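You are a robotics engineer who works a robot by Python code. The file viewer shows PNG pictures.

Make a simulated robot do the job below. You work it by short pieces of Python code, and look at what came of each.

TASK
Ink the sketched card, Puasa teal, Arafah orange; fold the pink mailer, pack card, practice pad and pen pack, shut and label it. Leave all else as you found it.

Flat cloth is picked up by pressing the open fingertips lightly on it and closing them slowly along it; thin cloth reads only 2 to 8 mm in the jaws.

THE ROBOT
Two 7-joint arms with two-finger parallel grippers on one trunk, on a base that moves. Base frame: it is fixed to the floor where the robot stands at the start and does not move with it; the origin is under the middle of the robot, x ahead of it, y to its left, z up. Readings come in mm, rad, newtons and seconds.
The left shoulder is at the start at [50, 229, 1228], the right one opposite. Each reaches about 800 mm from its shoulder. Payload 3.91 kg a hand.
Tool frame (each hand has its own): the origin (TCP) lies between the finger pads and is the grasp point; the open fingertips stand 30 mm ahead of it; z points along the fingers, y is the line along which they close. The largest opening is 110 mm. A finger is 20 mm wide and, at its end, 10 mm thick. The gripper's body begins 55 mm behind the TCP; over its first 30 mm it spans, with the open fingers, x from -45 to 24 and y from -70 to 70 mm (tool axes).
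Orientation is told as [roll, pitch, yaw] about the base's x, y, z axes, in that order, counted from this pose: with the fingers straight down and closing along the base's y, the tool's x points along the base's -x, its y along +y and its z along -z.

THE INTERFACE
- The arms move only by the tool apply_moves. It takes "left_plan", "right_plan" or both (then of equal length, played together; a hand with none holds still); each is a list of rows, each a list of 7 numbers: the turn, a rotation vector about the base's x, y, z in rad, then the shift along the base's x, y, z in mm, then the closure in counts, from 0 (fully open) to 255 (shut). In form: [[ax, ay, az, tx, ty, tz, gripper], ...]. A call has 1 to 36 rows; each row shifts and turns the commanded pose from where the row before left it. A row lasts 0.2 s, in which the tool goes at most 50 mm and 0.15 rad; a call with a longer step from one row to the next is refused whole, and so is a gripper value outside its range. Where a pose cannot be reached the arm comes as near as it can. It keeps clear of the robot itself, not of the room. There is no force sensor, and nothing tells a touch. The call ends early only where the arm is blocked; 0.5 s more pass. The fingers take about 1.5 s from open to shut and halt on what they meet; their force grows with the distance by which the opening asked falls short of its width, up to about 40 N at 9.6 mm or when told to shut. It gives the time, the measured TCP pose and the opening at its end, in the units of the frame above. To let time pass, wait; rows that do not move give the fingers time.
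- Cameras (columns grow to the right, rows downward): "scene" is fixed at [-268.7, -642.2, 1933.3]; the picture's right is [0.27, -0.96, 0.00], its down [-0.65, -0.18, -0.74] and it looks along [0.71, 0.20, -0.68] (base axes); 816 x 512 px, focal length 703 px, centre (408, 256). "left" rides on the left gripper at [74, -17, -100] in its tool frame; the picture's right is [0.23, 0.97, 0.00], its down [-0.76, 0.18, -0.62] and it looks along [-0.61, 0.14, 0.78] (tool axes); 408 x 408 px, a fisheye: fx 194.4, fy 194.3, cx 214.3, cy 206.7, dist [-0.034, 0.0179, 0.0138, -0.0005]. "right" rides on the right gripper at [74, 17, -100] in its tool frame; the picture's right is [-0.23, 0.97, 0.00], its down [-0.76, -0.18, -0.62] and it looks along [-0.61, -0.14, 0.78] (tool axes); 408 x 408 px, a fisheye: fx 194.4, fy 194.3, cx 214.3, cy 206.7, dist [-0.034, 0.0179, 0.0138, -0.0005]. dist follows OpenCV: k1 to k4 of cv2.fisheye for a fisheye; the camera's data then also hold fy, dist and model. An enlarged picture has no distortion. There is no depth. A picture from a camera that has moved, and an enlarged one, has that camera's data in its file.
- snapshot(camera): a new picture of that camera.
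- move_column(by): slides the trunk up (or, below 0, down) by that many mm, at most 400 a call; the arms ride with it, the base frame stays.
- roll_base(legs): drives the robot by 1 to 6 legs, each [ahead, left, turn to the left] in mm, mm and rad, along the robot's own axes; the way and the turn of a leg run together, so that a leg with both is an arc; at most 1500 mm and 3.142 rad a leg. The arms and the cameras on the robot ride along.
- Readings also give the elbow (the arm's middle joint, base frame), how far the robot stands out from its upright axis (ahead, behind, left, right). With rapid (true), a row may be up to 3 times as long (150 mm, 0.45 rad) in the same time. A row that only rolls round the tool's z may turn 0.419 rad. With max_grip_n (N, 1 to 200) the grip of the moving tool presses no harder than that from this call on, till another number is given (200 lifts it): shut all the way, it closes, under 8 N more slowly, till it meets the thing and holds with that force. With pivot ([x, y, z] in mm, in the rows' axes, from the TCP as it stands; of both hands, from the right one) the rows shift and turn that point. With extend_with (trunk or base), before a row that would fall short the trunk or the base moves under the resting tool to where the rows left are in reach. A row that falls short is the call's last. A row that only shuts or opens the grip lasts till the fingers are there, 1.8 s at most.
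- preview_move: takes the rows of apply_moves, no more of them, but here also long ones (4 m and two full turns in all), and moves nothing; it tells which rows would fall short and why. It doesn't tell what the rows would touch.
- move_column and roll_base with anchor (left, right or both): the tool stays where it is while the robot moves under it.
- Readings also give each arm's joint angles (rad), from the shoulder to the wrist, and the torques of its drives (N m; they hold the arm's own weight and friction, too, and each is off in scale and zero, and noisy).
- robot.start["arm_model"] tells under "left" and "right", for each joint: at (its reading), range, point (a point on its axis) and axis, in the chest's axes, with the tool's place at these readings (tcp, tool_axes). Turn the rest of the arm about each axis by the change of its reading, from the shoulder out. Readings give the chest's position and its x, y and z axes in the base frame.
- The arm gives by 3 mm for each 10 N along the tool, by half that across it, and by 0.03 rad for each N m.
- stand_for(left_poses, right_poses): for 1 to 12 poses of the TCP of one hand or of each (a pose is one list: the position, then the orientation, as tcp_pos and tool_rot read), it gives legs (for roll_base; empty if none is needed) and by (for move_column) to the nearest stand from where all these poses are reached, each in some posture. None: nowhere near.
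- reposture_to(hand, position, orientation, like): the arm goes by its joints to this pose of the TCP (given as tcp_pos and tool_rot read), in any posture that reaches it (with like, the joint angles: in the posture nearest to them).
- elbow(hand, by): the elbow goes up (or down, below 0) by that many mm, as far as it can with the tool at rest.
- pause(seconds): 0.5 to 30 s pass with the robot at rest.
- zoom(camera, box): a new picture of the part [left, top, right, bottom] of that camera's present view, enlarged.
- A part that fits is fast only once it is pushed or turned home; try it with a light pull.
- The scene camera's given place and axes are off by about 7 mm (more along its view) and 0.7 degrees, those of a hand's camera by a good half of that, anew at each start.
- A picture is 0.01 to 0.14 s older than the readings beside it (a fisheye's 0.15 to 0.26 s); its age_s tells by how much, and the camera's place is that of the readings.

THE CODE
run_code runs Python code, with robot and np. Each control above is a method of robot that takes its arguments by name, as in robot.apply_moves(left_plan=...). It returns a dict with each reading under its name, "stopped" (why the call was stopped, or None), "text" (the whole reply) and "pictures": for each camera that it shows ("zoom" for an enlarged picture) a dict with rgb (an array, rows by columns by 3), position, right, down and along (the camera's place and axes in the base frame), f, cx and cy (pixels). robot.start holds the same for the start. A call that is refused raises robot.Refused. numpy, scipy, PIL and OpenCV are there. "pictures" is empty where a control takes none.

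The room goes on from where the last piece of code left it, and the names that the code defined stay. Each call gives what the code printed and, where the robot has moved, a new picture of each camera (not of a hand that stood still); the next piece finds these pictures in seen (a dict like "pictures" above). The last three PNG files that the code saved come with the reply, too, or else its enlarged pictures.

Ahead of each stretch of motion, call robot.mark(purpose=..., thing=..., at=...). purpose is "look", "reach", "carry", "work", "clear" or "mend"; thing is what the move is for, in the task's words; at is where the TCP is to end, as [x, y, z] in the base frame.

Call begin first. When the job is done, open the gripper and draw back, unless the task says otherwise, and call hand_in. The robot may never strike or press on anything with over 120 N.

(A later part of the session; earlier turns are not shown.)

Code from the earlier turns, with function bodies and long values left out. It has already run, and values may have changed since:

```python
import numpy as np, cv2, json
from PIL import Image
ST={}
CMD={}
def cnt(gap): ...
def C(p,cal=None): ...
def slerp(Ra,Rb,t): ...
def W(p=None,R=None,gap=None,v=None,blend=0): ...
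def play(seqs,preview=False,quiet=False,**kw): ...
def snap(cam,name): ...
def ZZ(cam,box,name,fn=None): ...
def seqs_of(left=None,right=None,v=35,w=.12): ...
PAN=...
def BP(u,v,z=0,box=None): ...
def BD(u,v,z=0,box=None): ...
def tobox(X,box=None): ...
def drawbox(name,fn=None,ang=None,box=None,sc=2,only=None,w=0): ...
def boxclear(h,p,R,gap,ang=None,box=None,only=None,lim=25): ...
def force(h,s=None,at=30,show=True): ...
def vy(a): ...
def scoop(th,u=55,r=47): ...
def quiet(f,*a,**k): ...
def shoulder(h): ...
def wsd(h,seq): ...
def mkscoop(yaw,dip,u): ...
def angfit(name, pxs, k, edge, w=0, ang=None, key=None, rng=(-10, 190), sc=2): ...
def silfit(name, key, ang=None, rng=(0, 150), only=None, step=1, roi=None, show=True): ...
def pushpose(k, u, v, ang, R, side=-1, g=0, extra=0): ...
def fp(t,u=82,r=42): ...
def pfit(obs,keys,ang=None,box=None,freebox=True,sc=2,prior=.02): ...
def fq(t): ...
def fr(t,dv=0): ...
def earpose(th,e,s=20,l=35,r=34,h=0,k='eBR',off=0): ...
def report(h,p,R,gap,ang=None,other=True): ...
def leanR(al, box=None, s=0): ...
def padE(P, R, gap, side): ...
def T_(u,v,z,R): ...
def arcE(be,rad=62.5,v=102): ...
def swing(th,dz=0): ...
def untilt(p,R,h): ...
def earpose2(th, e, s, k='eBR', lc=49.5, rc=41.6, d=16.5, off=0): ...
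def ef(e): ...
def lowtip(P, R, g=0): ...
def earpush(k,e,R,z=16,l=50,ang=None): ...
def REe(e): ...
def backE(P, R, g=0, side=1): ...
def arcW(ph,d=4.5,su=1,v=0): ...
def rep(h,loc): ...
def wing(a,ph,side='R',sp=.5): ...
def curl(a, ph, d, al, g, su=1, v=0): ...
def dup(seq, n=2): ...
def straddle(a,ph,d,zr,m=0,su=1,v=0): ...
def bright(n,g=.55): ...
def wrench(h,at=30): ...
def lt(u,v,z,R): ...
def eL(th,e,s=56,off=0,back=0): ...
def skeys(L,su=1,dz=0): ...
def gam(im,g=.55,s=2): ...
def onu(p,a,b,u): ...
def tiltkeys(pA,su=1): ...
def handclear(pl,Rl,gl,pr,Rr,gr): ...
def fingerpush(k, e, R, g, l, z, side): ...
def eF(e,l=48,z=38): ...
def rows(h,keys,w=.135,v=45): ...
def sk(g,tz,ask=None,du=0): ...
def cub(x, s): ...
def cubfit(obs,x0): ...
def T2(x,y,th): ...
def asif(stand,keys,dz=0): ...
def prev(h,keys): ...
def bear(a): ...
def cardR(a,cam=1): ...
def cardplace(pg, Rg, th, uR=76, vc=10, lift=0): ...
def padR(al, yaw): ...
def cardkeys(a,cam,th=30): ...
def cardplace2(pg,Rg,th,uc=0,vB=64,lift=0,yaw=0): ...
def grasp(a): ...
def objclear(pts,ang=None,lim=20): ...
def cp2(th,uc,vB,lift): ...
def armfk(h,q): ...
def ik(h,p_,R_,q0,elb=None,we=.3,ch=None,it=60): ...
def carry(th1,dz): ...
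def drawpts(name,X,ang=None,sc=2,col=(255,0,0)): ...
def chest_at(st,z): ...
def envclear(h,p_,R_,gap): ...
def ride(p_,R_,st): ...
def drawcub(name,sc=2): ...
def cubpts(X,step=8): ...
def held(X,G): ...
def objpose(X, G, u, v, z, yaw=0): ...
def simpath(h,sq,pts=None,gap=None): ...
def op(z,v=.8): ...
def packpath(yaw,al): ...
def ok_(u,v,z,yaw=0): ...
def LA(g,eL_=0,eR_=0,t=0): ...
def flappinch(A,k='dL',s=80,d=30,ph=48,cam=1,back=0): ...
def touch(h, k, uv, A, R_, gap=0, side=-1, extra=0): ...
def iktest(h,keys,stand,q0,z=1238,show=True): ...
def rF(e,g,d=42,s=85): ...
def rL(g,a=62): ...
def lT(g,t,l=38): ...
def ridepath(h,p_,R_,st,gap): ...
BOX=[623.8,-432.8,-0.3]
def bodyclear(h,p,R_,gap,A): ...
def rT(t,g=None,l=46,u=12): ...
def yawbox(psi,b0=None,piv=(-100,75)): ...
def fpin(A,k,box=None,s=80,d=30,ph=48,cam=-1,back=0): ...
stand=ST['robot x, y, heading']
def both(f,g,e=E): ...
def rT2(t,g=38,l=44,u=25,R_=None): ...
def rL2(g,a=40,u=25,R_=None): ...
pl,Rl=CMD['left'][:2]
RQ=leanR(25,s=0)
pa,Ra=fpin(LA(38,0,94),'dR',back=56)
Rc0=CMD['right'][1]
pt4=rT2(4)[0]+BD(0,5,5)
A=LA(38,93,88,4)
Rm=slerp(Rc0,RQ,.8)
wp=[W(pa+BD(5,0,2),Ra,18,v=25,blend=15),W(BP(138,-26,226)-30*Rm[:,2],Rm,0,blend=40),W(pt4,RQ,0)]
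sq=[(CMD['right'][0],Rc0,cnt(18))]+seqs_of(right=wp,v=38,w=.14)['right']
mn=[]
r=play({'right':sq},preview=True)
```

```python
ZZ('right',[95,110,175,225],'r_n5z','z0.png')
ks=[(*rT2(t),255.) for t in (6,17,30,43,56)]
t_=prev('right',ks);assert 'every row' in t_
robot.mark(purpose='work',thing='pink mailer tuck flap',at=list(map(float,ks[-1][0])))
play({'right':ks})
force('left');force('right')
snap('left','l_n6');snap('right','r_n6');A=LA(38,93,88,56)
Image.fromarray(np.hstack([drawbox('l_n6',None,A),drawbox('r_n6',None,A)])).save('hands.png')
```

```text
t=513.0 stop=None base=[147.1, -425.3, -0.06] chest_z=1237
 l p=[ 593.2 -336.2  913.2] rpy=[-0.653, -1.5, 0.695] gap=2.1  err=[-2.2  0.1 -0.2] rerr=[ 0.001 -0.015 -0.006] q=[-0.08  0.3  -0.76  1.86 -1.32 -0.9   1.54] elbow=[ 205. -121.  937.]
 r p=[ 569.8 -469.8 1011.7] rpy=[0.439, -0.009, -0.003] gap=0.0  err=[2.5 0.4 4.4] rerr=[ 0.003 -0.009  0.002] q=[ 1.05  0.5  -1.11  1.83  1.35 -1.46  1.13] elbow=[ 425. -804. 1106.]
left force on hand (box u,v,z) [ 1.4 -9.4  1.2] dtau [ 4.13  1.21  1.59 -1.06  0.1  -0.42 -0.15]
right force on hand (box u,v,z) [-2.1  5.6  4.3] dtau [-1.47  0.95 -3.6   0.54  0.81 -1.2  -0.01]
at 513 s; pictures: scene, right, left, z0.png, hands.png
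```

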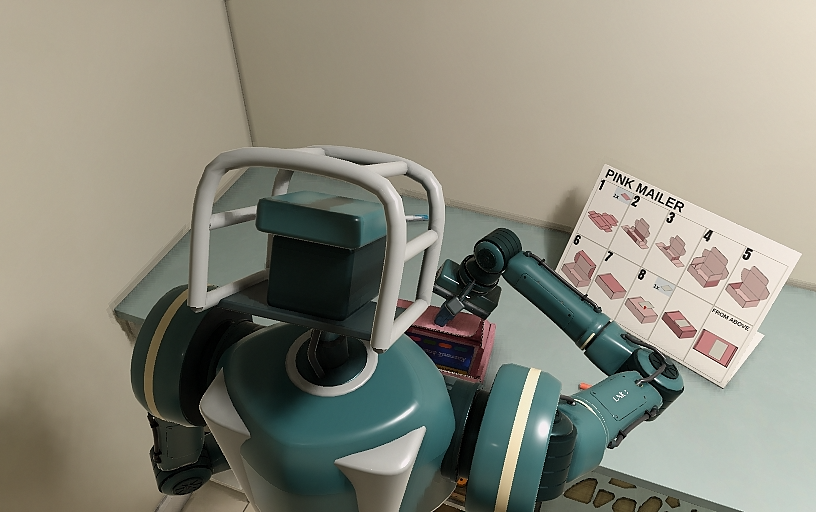

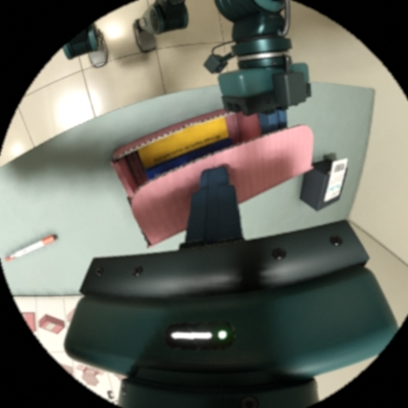

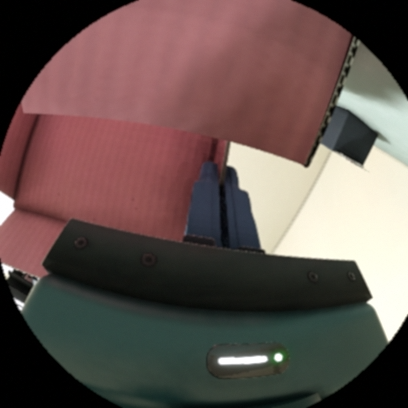

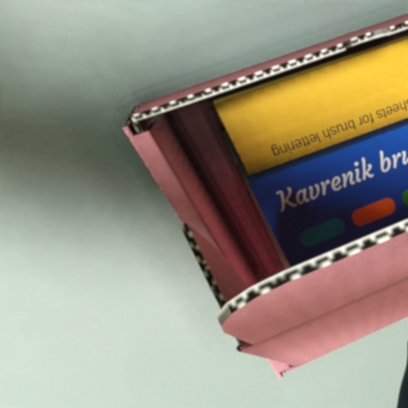

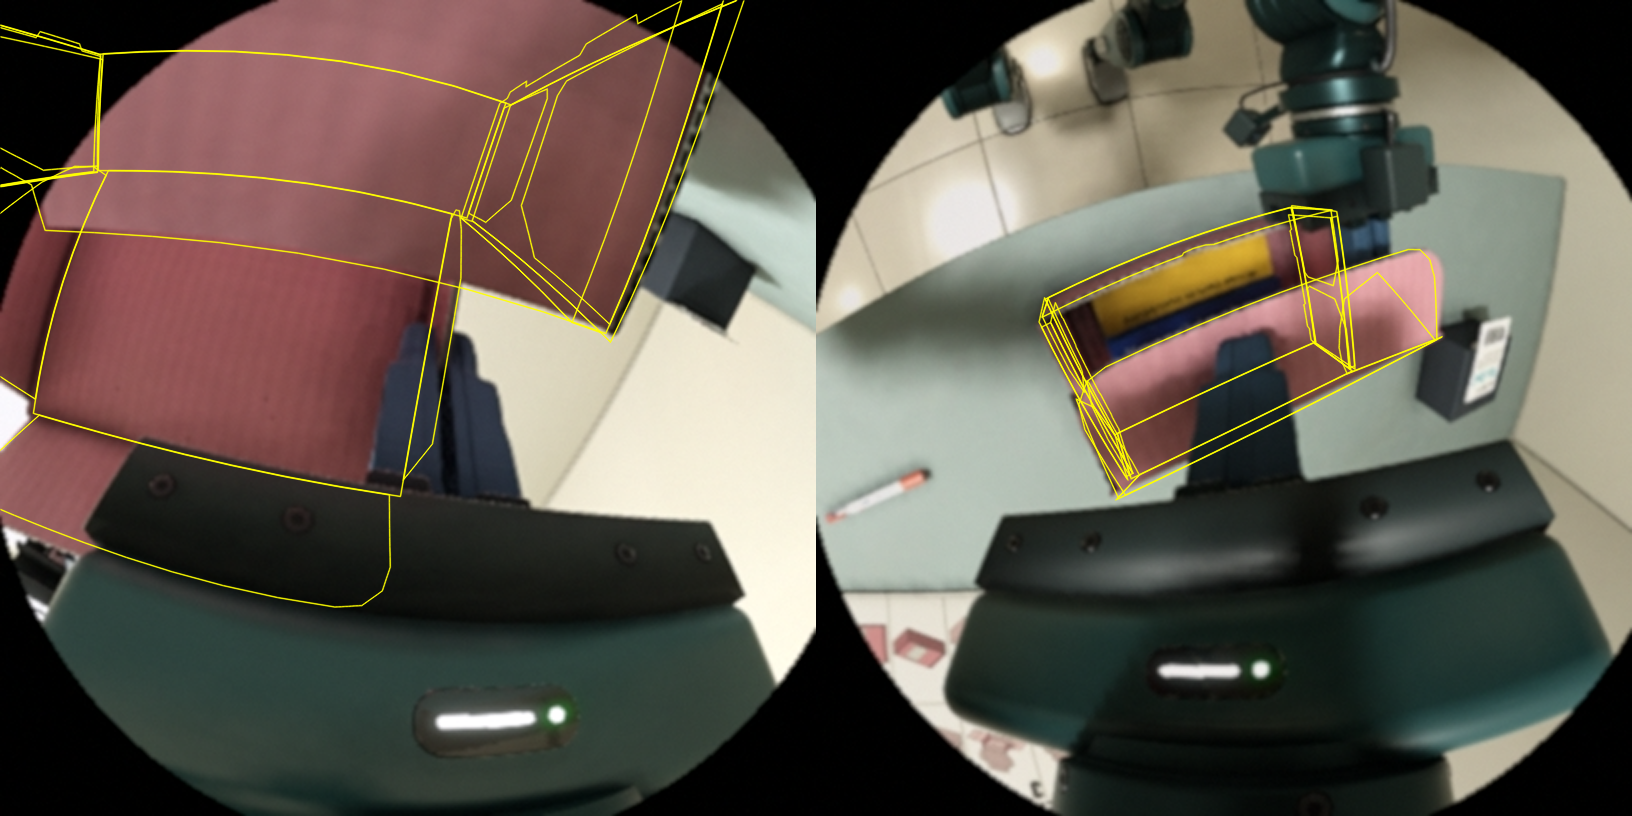

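```python
ks=[(*rT2(t,l=l),255.) for t,l in ((64,44),(77,44),(90,45),(101,46),(108,47))]
print([np.round(tobox(k[0])) for k in ks],[handclear(pl,Rl,3,*k[:2],0)[0] for k in ks])
t_=prev('right',ks);assert 'every row' in t_
robot.mark(purpose='work',thing='pink mailer tuck flap',at=list(map(float,ks[-1][0])))
play({'right':ks})
force('left');force('right')
snap('left','l_n7');snap('right','r_n7');A=LA(38,93,88,104)
Image.fromarray(np.hstack([drawbox('l_n7',None,A),drawbox('r_n7',None,A)])).save('hands.png')
```

```text
[array([ 38., -57., 202.]), array([ 38., -56., 194.]), array([ 38., -54., 185.]), array([ 38., -51., 177.]), array([ 38., -49., 172.])] [57.6, 56.6, 53.8, 52.7, 52.8]
t=514.4 stop=None base=[147.0, -425.3, -0.06] chest_z=1237
 l p=[ 594.4 -336.4  914.1] rpy=[-0.597, -1.488, 0.638] gap=2.1  err=[-1.  -0.1  0.7] rerr=[-0.003 -0.003 -0.007] q=[-0.08  0.3  -0.75  1.87 -1.3  -0.9   1.52] elbow=[ 205. -121.  937.]
 r p=[ 573.9 -469.4  975.1] rpy=[0.44, -0.003, -0.004] gap=0.0  err=[-0.9  0.8  3.4] rerr=[ 0.004 -0.003  0.001] q=[ 0.99  0.49 -1.14  1.78  1.3  -1.4   1.07] elbow=[ 416. -800. 1093.]
left force on hand (box u,v,z) [ 1.  -7.   0.5] dtau [ 3.43  0.9   1.08 -0.69 -0.01 -0.34 -0.21]
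right force on hand (box u,v,z) [ 1.5 -0.8  5.6] dtau [-0.79  0.08 -2.38 -0.48 -0.36 -0.12  0.02]
at 514 s; pictures: scene, right, left, hands.png
```

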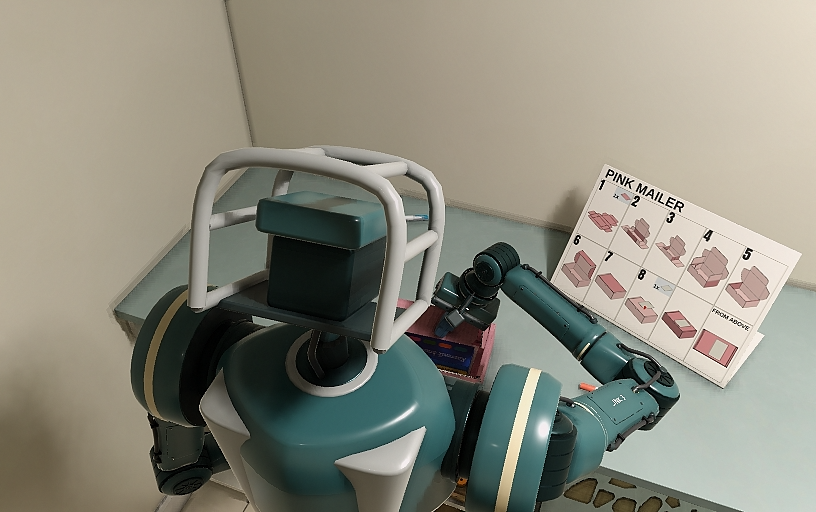

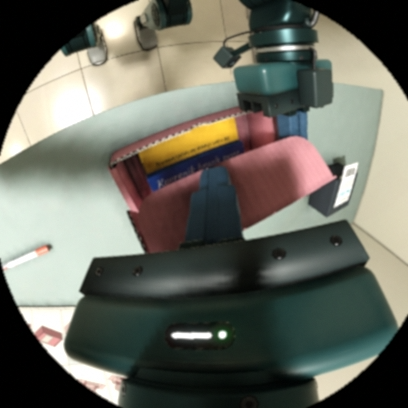

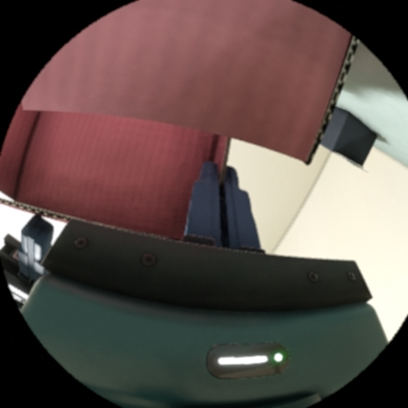

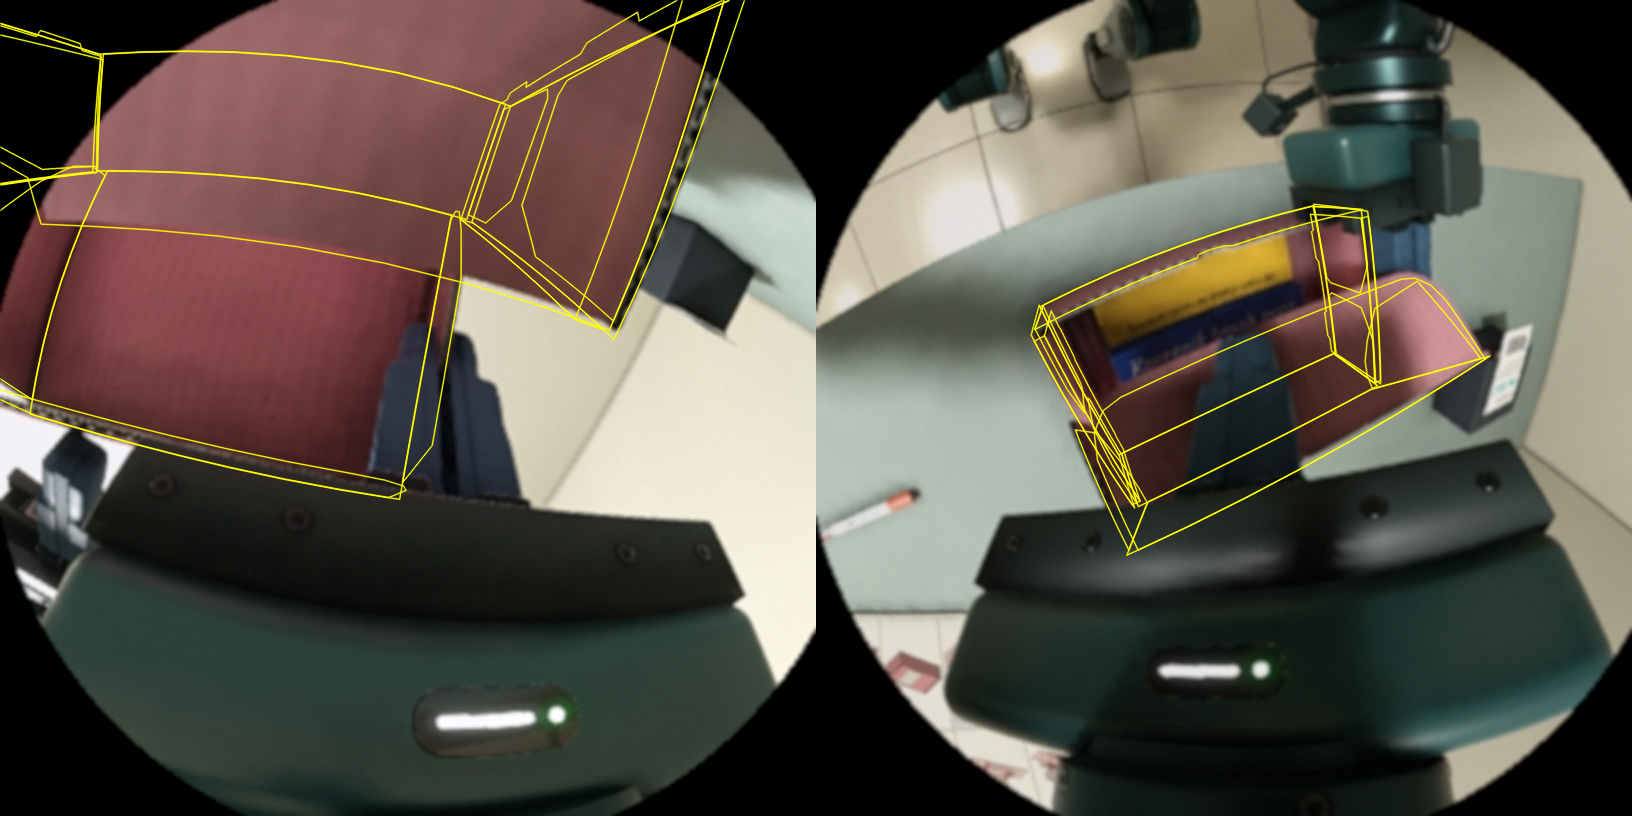

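```python
pc=CMD['right'][0];pl38=rL2(38,a=50)[0]
wp=[W(BP(38,-50,228),RQ,0,blend=25),W(BP(38,28,214),RQ,0,blend=35),W(pl38+BD(0,3,12),RQ,0,blend=6),W(pl38,RQ,0,v=15)]
sq=seqs_of(right=wp,v=36)['right']
for p,R_,c in sq: print(np.round(tobox(p)),boxclear('right',p,R_,0,LA(38,93,88,42),lim=20))
r=play({'right':sq},preview=True);assert 'every row' in r['text']
robot.mark(purpose='reach',thing='pink mailer lid',at=list(map(float,pl38)))
play({'right':sq})
force('left');force('right')
snap('left','l_n8');snap('right','r_n8');A=LA(38,93,88,48)
Image.fromarray(np.hstack([drawbox('l_n8',None,A),drawbox('r_n8',None,A)])).save('hands.png')
snap('scene','s_n8');ZZ('scene',[400,270,520,390],'s_n8z','z.png')
```

```text
[ 38. -49. 189.] {'tuck': -5.7}
[ 38. -41. 222.] {'tuck': 6.0}
[ 38.  -7. 220.] {'lid': 11.5, 'tuck': 10.1}
[ 38.  25. 206.] {'lid': 18.9}
[ 38.  45. 177.] {'lid': 16.5}
[ 38.  55. 148.] {'lid': 6.8}
[ 38.  53. 141.] {'lid': 1.5}
7 rows; every row is in reach
t=516.0 stop=None base=[147.1, -425.3, -0.06] chest_z=1237
 l p=[ 594.9 -336.6  914.4] rpy=[-0.5, -1.489, 0.55] gap=2.2  err=[-0.5 -0.3  1. ] rerr=[0.004 0.001 0.002] q=[-0.08  0.29 -0.75  1.86 -1.3  -0.9   1.52] elbow=[ 204. -123.  938.]
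 r p=[ 676.6 -471.1  943.4] rpy=[0.437, -0.002, -0.001] gap=0.0  err=[-0.1 -0.3  2.3] rerr=[ 0.001 -0.002  0.004] q=[ 1.07  0.29 -1.14  1.24  1.35 -1.35  0.74] elbow=[ 447. -745. 1101.]
left force on hand (box u,v,z) [ 0.5 -6.6  4. ] dtau [ 1.84  2.04  0.26 -2.41  0.48 -0.23  0.09]
right force on hand (box u,v,z) [-0.2  0.5  0.3] dtau [ 0.41  0.49 -0.87  0.43 -0.01 -0.08  0.03]
at 516 s; pictures: scene, right, left, hands.png, z.png
```

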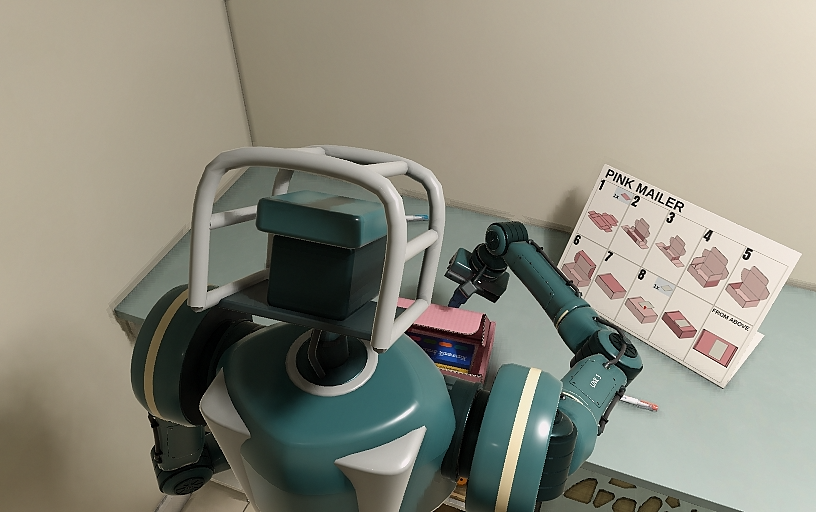

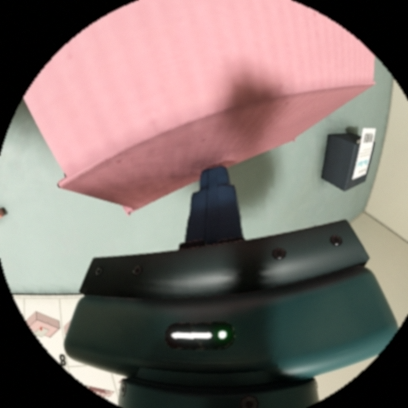

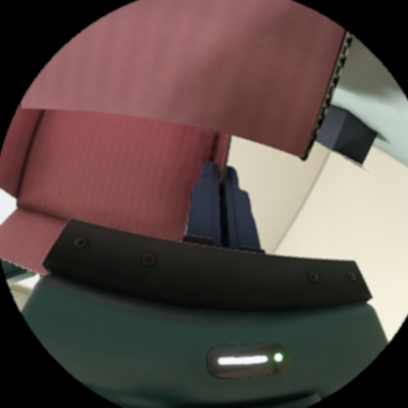

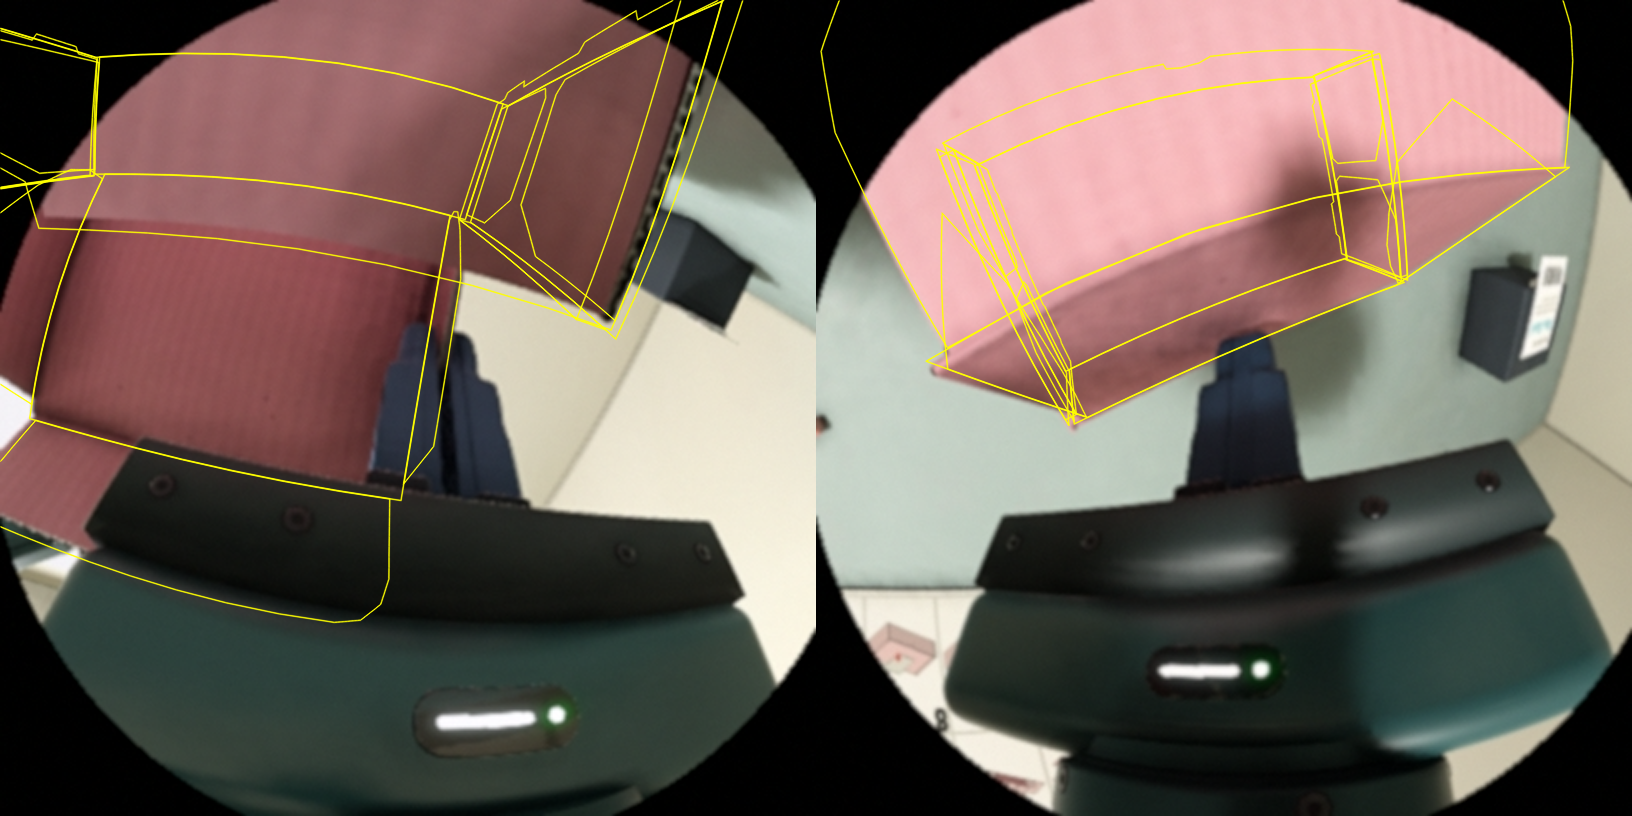

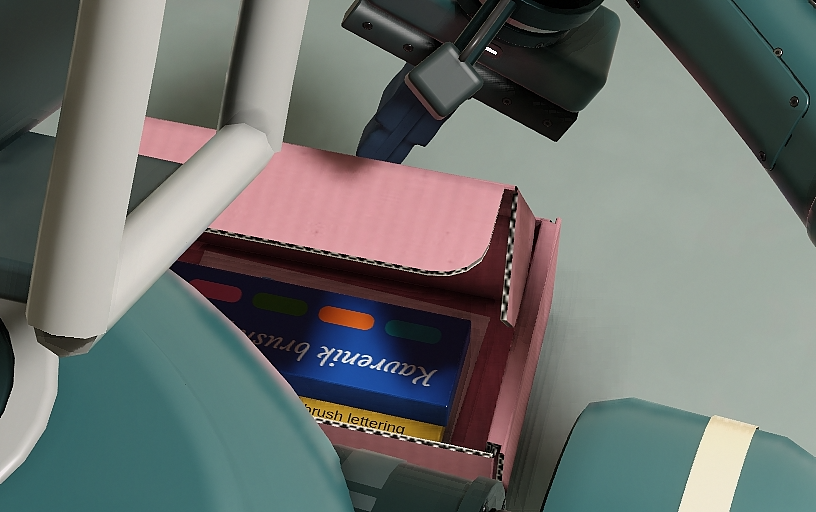

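```python
ZZ('scene',[455,305,505,355],'s_n8y')
a=drawbox('s_n8y',None,LA(37.5,93,86,50),sc=1.5,only=['dR','sR','iR','lid','tuck','oR'])
b=cv2.resize(C('s_n8y')['rgb'],None,fx=1.5,fy=1.5,interpolation=cv2.INTER_CUBIC)
print(a.shape);w=a.shape[1]
Image.fromarray(np.hstack([gam(b,.7,1) if False else b,a])[:,:]).save('z.png')
```

```text
(768, 1224, 3)
at 516 s; pictures: none, as the robot has not moved
```

View z.png

```text
The path z.png is not an absolute path, it should start with `/`. Maybe you meant /z.png?
```

```python
Image.fromarray(np.hstack([b[:,250:1000],a[:,250:1000]])).save('z2.png')
```

```text
at 516 s; pictures: z2.png
```

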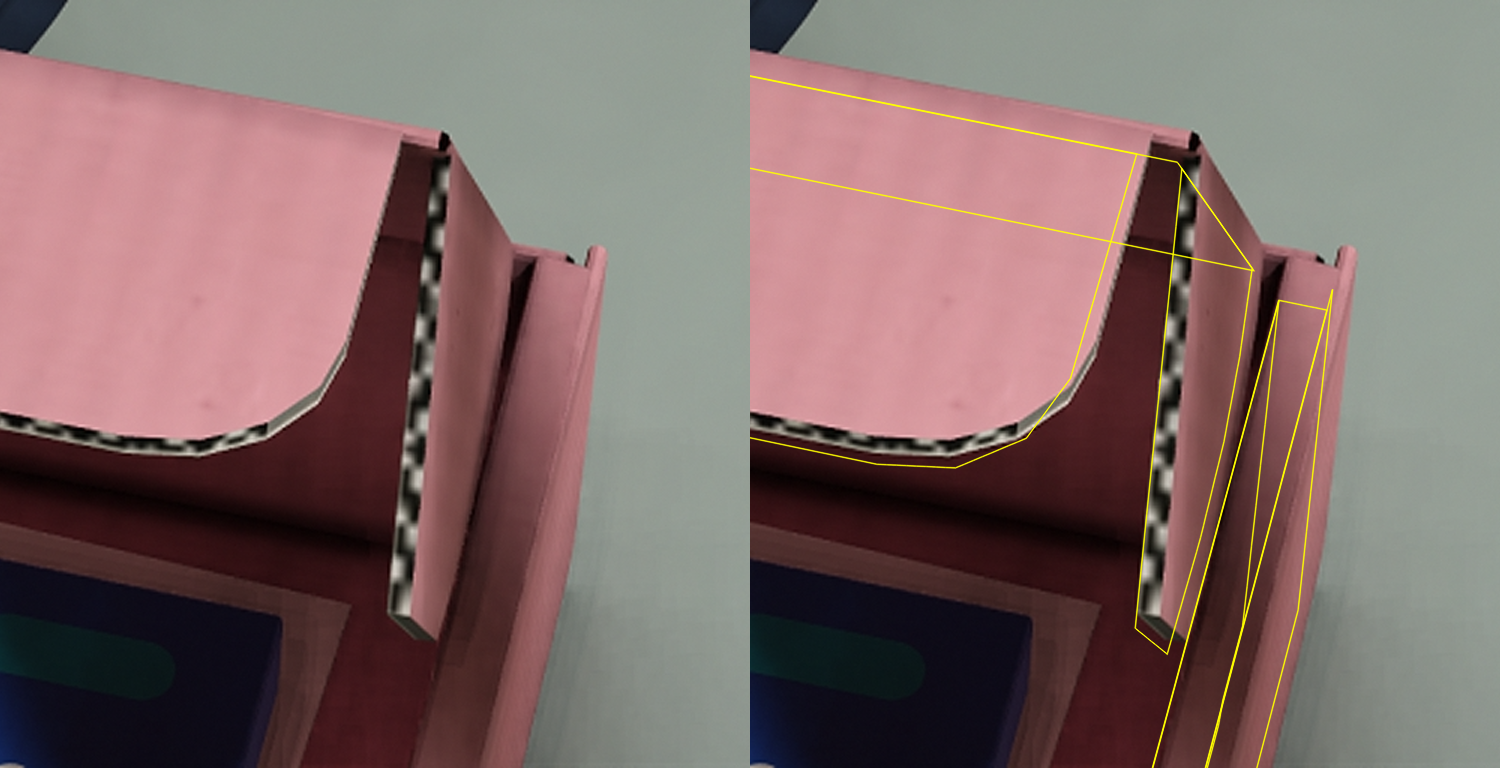

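```python
RP=leanR(-15,s=-42)
def lT2(g,t,l=42,u=22): return touch('left','tuck',(u,276+l),LA(g,88,88,t),RP),RP
G2=58
pL0,RL0=CMD['left'][:2];pb,Rb=fpin(LA(38,94,94),'dL',back=60)
Rm1=slerp(RL0,RP,.45);Rm2=slerp(RL0,RP,.85)
pend=lT2(G2,50)[0]+BD(0,-3,8)
wp=[W(pb+BD(-4,0,0),Rb,18,v=25,blend=12),W(BP(-132,-82,138)-30*Rm1[:,2],Rm1,0,blend=22),W(BP(-85,-94,160)-30*Rm2[:,2],Rm2,0,blend=30),W(pend,RP,0)]
SL=[(pL0,RL0,cnt(18))]+seqs_of(left=wp,v=32,w=.12)['left'];n=len(SL);print(n)
gs=np.interp(np.arange(n),[0,3,5,9,n-1],[41,44,47,G2,G2])
SR=[(*rL2(g,a=np.interp(g,[38,58],[50,42])),255.) for g in gs]
for (p,R_,c),r_,g in zip(SL,SR,gs):
    gp=110*(1-c/255);print(round(g),np.round(tobox(p+30*R_[:,2])),round(gp),boxclear('left',p,R_,gp,LA(g,87,87,50),lim=20),envclear('left',p,R_,gp)['tab'],handclear(p,R_,gp,*r_[:2],0)[0],wsd('left',[(p,R_,0)]))
r=play({'left':SL,'right':SR},preview=True)
K=[(p,R_) for p,R_,c in SL[::3]]+[lT2(58,50),lT2(60,80),lT2(62,104),lT2(71,104,l=34)]
iktest('left',K,stand,ST['left_joint angles'],z=1237)
for g,t,l in((58,50,42),(60,80,42),(62,104,42),(66,104,40),(71,104,34)):
    p,R_=lT2(g,t,l);print(g,t,np.round(tobox(p+30*R_[:,2])),boxclear('left',p,R_,0,LA(g,88,88,t),lim=20),handclear(p,R_,0,*rL2(g,42),0)[0])
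```

```text
13
41 [-98.   1. 111.] 18 {'lid': 16.0, 'dL': 0.4, 'tuck': 17.9} 21 102.6 [396]
42 [-98. -11. 112.] 18 {'dL': 1.1} 28 107.7 [389]
43 [-98. -36. 114.] 18 {'dL': 2.6} 48 121.1 [377]
44 [-102.  -60.  118.] 0 {'dL': 16.1} 77 139.5 [355]
46 [-113.  -68.  125.] 0 {} 105 142.9 [320]
47 [-123.  -76.  133.] 0 {} 122 147.3 [288]
50 [-122.  -82.  140.] 0 {} 130 146.1 [263]
52 [-110.  -87.  148.] 0 {'tuck': 9.1} 138 136.6 [247]
55 [-89. -91. 155.] 0 {'tuck': 14.2} 145 121.9 [242]
58 [-57. -93. 156.] 0 {} 146 100.7 [254]
58 [-25. -92. 151.] 0 {'tuck': 16.3} 141 83.0 [275]
58 [  6. -90. 146.] 0 {'tuck': 11.6} 137 68.0 [297]
58 [ 22. -90. 143.] 0 {'tuck': 9.2} 134 63.7 [309]
13 rows; every row is in reach
   [-101.  -90.  121.] [-0.24  0.36 -0.79  2.04 -1.33 -0.96  1.49] elb [ 160. -102.  947.] wr [ 193.   99. -296.] 0 
   [-124. -109.  153.] [-0.27  0.45 -0.67  2.39 -0.67 -1.1   1.05] elb [156. -74. 958.] wr [ 188.  140. -203.] 0 
   [ -62. -115.  175.] [-0.06  0.2  -0.71  2.42 -0.33 -1.52  0.81] elb [ 210. -151.  930.] wr [ 218.  100. -135.] 0 
   [  16. -110.  165.] [ 0.03 -0.01 -0.82  2.22 -0.39 -1.58  0.84] elb [ 234. -219.  928.] wr [ 238.   28. -136.] 0 
   [  16. -107.  157.] [ 0.03 -0.   -0.82  2.2  -0.38 -1.55  0.85] elb [ 232. -216.  928.] wr [ 241.   29. -144.] 0 
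   [ 16. -98. 129.] [ 0.01  0.03 -0.8   2.13 -0.37 -1.45  0.89] elb [ 228. -206.  927.] wr [ 250.   29. -171.] 0 
   [ 16. -88. 115.] [ 0.02  0.04 -0.79  2.08 -0.35 -1.4   0.9 ] elb [ 231. -203.  927.] wr [ 260.   30. -186.] 0 
   [ 16. -91. 101.] [ 0.    0.05 -0.79  2.05 -0.36 -1.35  0.92] elb [ 225. -198.  927.] wr [ 258.   29. -200.] 0 
58 50 [ 22. -87. 135.] {'tuck': 1.5} 63.6
60 80 [ 22. -78. 108.] {'tuck': 1.5} 53.8
62 104 [ 22. -68.  94.] {'front': 18.9, 'tuck': 1.5} 42.8
66 104 [ 22. -69.  86.] {'front': 10.9, 'tuck': 1.5} 42.2
71 104 [ 22. -71.  79.] {'front': 4.9, 'lid': 18.9, 'tuck': 1.5} 41.4
at 516 s; pictures: scene
```

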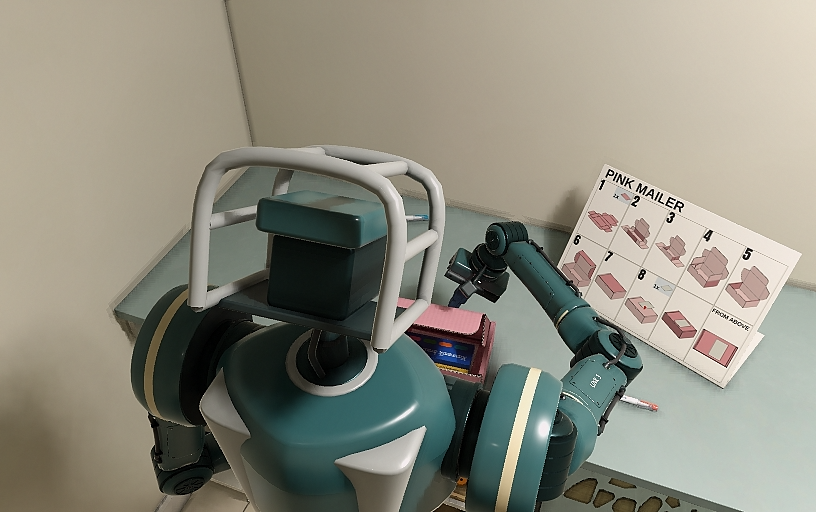

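```python
RP=leanR(-22,s=-40);Rm1=slerp(RL0,RP,.45);Rm2=slerp(RL0,RP,.85)
pend=lT2(G2,50)[0]+BD(0,-2,12)
wp=[W(pb+BD(-5,0,0),Rb,18,v=25,blend=12),W(BP(-140,-80,138)-30*Rm1[:,2],Rm1,0,blend=22),W(BP(-90,-92,164)-30*Rm2[:,2],Rm2,0,blend=30),W(pend,RP,0)]
SL=[(pL0,RL0,cnt(18))]+seqs_of(left=wp,v=32,w=.12)['left'];n=len(SL)
gs=np.interp(np.arange(n),[0,3,5,8,n-1],[42,46,51,60,60])
SR=[(*rL2(g,a=np.interp(g,[38,58],[50,42])),255.) for g in gs]
mn=[]
for (p,R_,c),r_,g in zip(SL,SR,gs):
    gp=110*(1-c/255);mn.append([boxclear('left',p,R_,gp,LA(g+d,87,87,50),only=['tuck'])['tuck'] for d in(-4,0)])
print(mn)
r=play({'left':SL,'right':SR},preview=True)
if 'every row' in r['text'] and np.min(mn)>6:
    robot.mark(purpose='work',thing='pink mailer lid',at=list(map(float,SR[-1][0])))
    play({'left':SL,'right':SR})
    force('left');force('right')
    snap('left','l_n9');snap('right','r_n9');A=LA(58,88,88,50)
    Image.fromarray(np.hstack([drawbox('l_n9',None,A),drawbox('r_n9',None,A)])).save('hands.png')
```

```text
[[25.6, 15.9], [33.3, 20.9], [42.1, 30.9], [36.7, 25.4], [25.4, 14.6], [25.2, 21.7], [28.3, 26.3], [21.8, 21.2], [16.8, 25.2], [18.6, 28.0], [18.0, 27.7], [13.5, 23.2], [9.0, 18.7], [7.1, 16.7]]
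14 rows; every row is in reach
t=520.1 stop=None base=[147.1, -425.3, -0.06] chest_z=1239
 l p=[ 516.3 -446.4  968.7] rpy=[-0.486, -0.637, 0.298] gap=0.3  err=[ 0.6 -0.8  0.2] rerr=[-0.001  0.001 -0.002] q=[ 0.16  0.14 -0.87  2.25 -0.17 -1.57  1.07] elbow=[ 276. -174.  934.]
 r p=[ 665.9 -470.4  929.1] rpy=[0.439, -0.002, -0.003] gap=0.0  err=[-0.6  0.3  4.8] rerr=[ 0.003 -0.002  0.002] q=[ 1.04  0.31 -1.15  1.27  1.33 -1.33  0.75] elbow=[ 442. -750. 1094.]
left force on hand (box u,v,z) [-1.6 -4.8  3. ] dtau [ 3.59  1.9   0.64 -1.41  0.09  0.06 -0.12]
right force on hand (box u,v,z) [ 0.5 -1.2  7.7] dtau [-1.6   0.82 -3.57 -0.83 -0.74 -0.22 -0.03]
at 520 s; pictures: scene, right, left, hands.png
```

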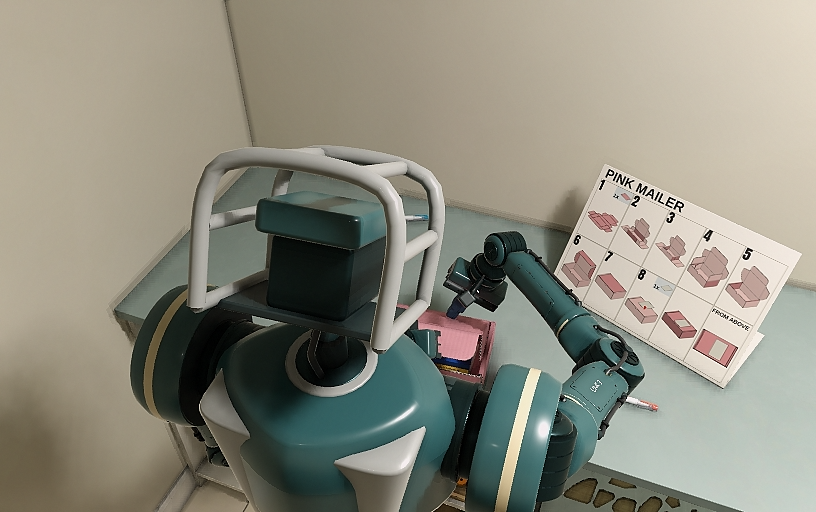

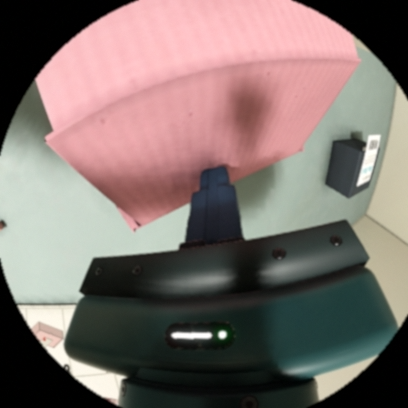

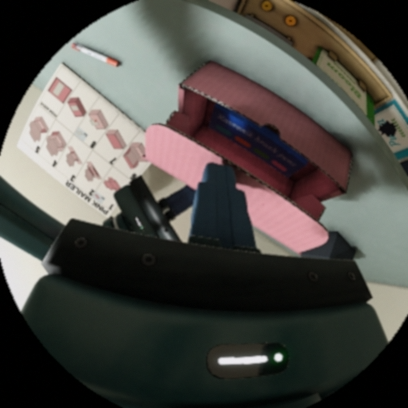

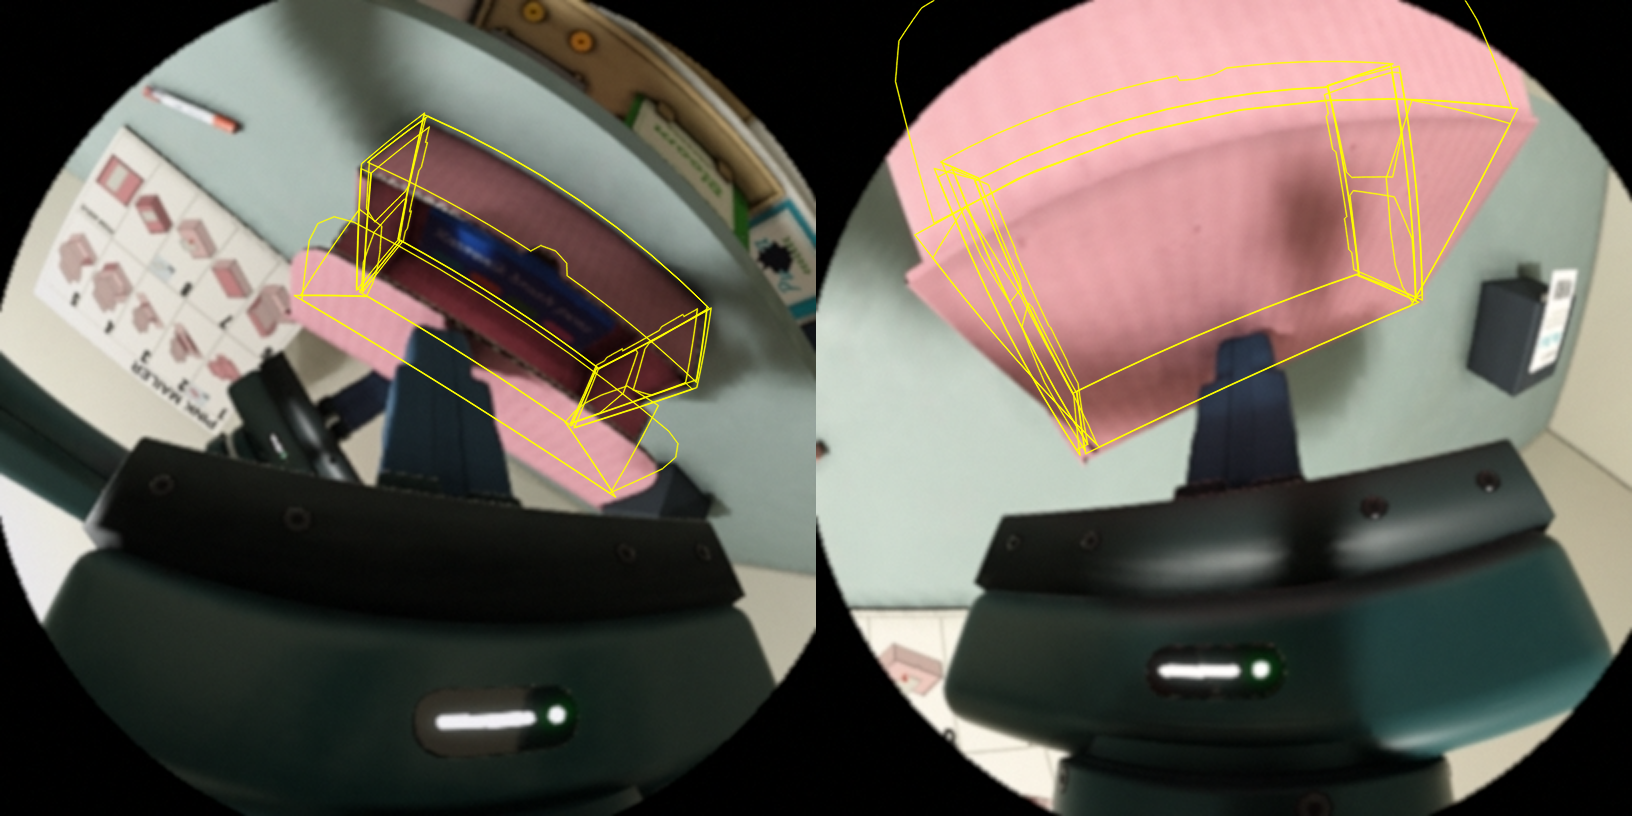

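```python
obs=[('r_n9',[(92,280)],'lid',[(100,276)],-1.5),('r_n9',[(719,120)],'lid',[(-100,276)],-1.5),
('r_n9',[(150,338),(220,408)],'lid',[(100,137),(100,276)],-1.5),('r_n9',[(680,185),(640,250)],'lid',[(-100,137),(-100,276)],-1.5),
('r_n9',[(320,437),(540,335)],'lid',[(-100,136.7),(100,136.7)],-1.5),
('l_n9',[(340,262),(400,298),(500,362),(580,412)],'tuck',[(-76,335),(76,335)],0),
('l_n9',[(400,190),(470,222),(600,305),(660,355)],'front',[(-110,-135.7),(110,-135.7)],0),
('l_n9',[(470,143),(560,195),(660,270)],'base',[(-110,-73),(110,-73)],0)]
print(PAN['front'])
b_,A_=pfit(obs,['lid','tuck'],LA(52,88,88,50))
A={**LA(52,88,88,50),**A_}
Image.fromarray(np.hstack([drawbox('l_n9',None,A,b_),drawbox('r_n9',None,A,b_)])).save('hands.png')
ZZ('left',[280,170,360,260],'l_n9a');ZZ('left',[135,70,215,160],'l_n9b')
Image.fromarray(np.hstack([cv2.resize((255*(C(n)['rgb']/255.)**.5).astype(np.uint8),None,fx=2,fy=2,interpolation=cv2.INTER_CUBIC) for n in('l_n9b','l_n9a')])).save('z3.png')
```

```text
('base', (0, -71.5), (-1, 0), [(-108, -71.5), (-108, -135.7), (-11, -135.7), (-8, -128), (0, -125), (8, -128), (11, -135.7), (108, -135.7), (108, -71.5)])
box [ 627.1 -435.4    0.1] {'lid': 57.3, 'tuck': 42.2} res [ 0.9  1.1 -2.4  3.1  0.3 -1.7  0.9  1.6  1.2  0.7  0.8 -0.1 -1.2  0.5 -3.3 -1.1 -0.1 -0.6 -1.7 -2.  -2. ]
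at 520 s; pictures: hands.png, z3.png
```

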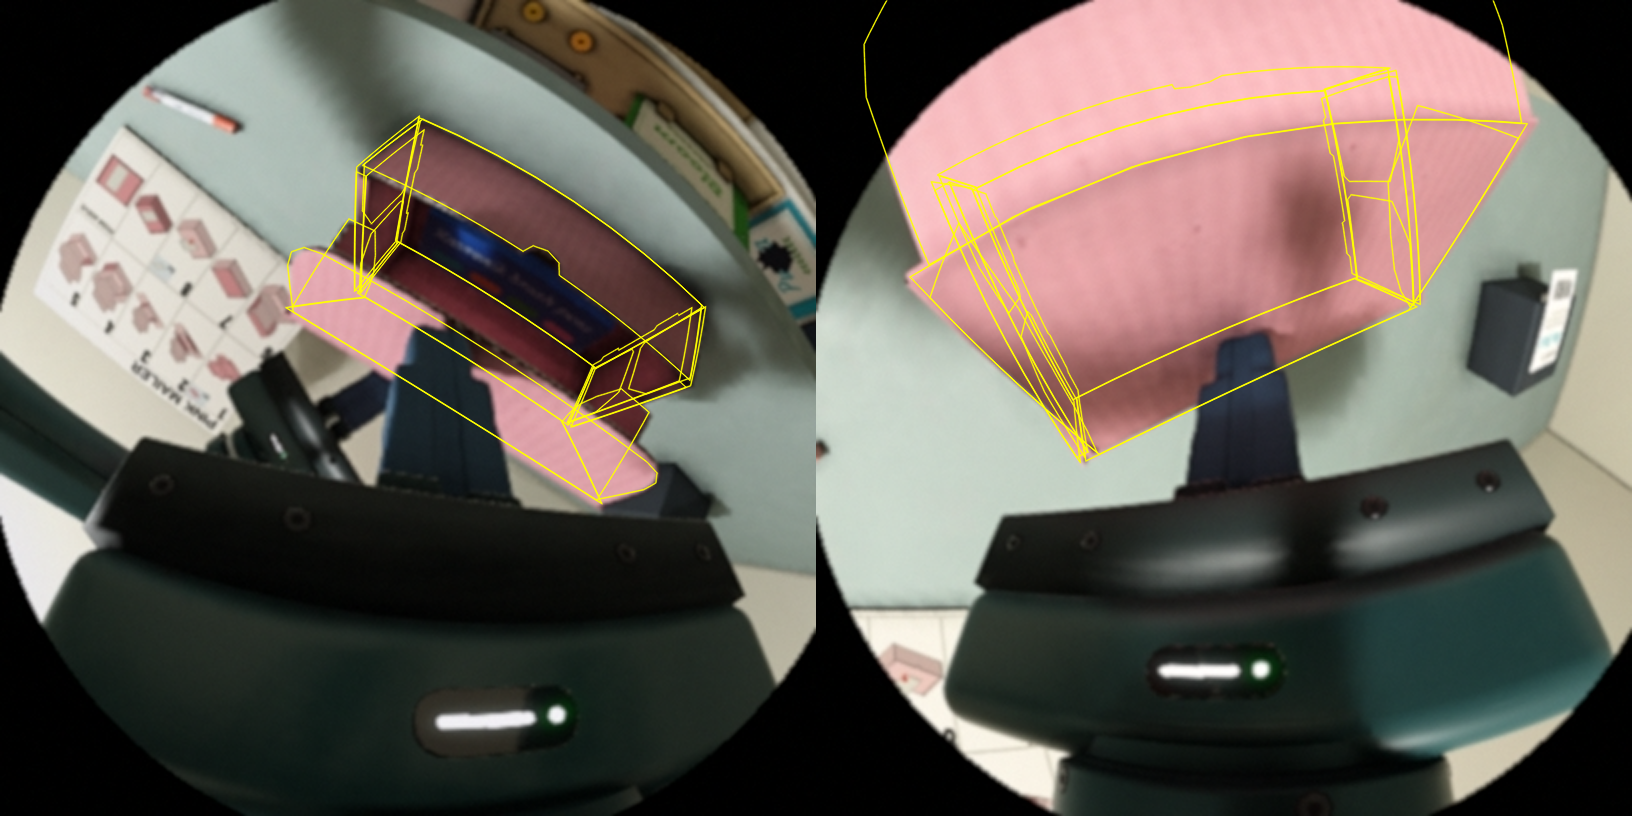

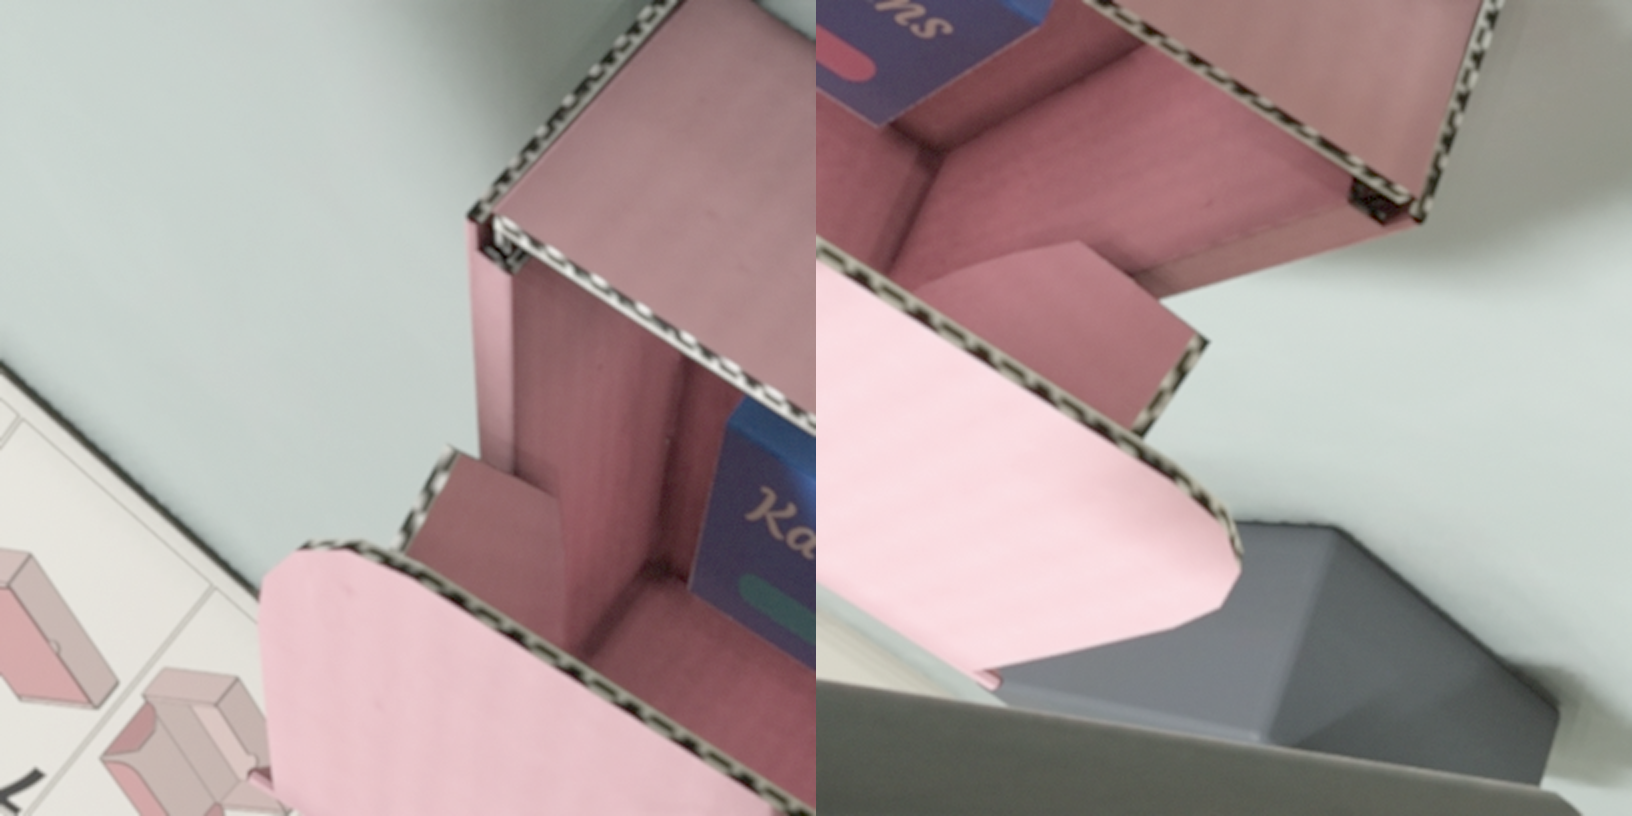

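```python
BOX[:]=b_
pR0=CMD['right'][0].copy();ref=rL2(55.3,42)[0]
steps=[(55.3,43,44),(55.5,55,44),(56.5,70,44),(58,85,43),(59.5,98,42),(60.5,107,42),(61,111,42)]
SL=[(*lT2(g,t,l),255.) for g,t,l in steps];SR=[(pR0+rL2(g,42)[0]-ref,RQ,255.) for g,t,l in steps]
print([np.round(tobox(p+30*R_[:,2])) for p,R_,c in [CMD['left']]+SL],handclear(*SL[-1][:2],0,*SR[-1][:2],0)[0])
r=play({'left':SL,'right':SR},preview=True);assert 'every row' in r['text']
robot.mark(purpose='work',thing='pink mailer tuck flap',at=list(map(float,SL[-1][0])))
play({'left':SL,'right':SR})
force('left');force('right')
snap('left','l_na');snap('right','r_na');A=LA(61,88,88,104)
Image.fromarray(np.hstack([drawbox('l_na',None,A),drawbox('r_na',None,A)])).save('hands.png')
ZZ('scene',[420,300,510,390],'s_na','z.png')
```

```text
[array([ 19., -92., 147.]), array([ 22., -86., 150.]), array([ 22., -85., 138.]), array([ 22., -81., 122.]), array([ 22., -76., 110.]), array([ 22., -71., 102.]), array([ 22., -66.,  96.]), array([ 22., -64.,  94.])] 29.1
7 rows; every row is in reach
t=521.8 stop=None base=[147.1, -425.3, -0.06] chest_z=1239
 l p=[ 541.2 -450.3  916.3] rpy=[-0.484, -0.636, 0.296] gap=0.3  err=[-3.  -1.5  1. ] rerr=[ 0.     0.003 -0.003] q=[ 0.14  0.18 -0.84  2.08 -0.15 -1.36  1.09] elbow=[ 268. -164.  937.]
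 r p=[ 664.7 -472.5  923.6] rpy=[0.439, -0.006, -0.003] gap=0.0  err=[ 1.3 -1.8  2.2] rerr=[ 0.003 -0.006  0.002] q=[ 1.03  0.31 -1.15  1.28  1.32 -1.31  0.75] elbow=[ 438. -747. 1090.]
left force on hand (box u,v,z) [-1.3 -9.8  5.4] dtau [ 4.34  2.9   2.03 -2.43 -0.5   0.1  -0.13]
right force on hand (box u,v,z) [-1.   3.   3.4] dtau [-1.26  0.94 -2.93  0.12  0.04 -0.77  0.04]
at 522 s; pictures: scene, right, left, hands.png, z.png
```

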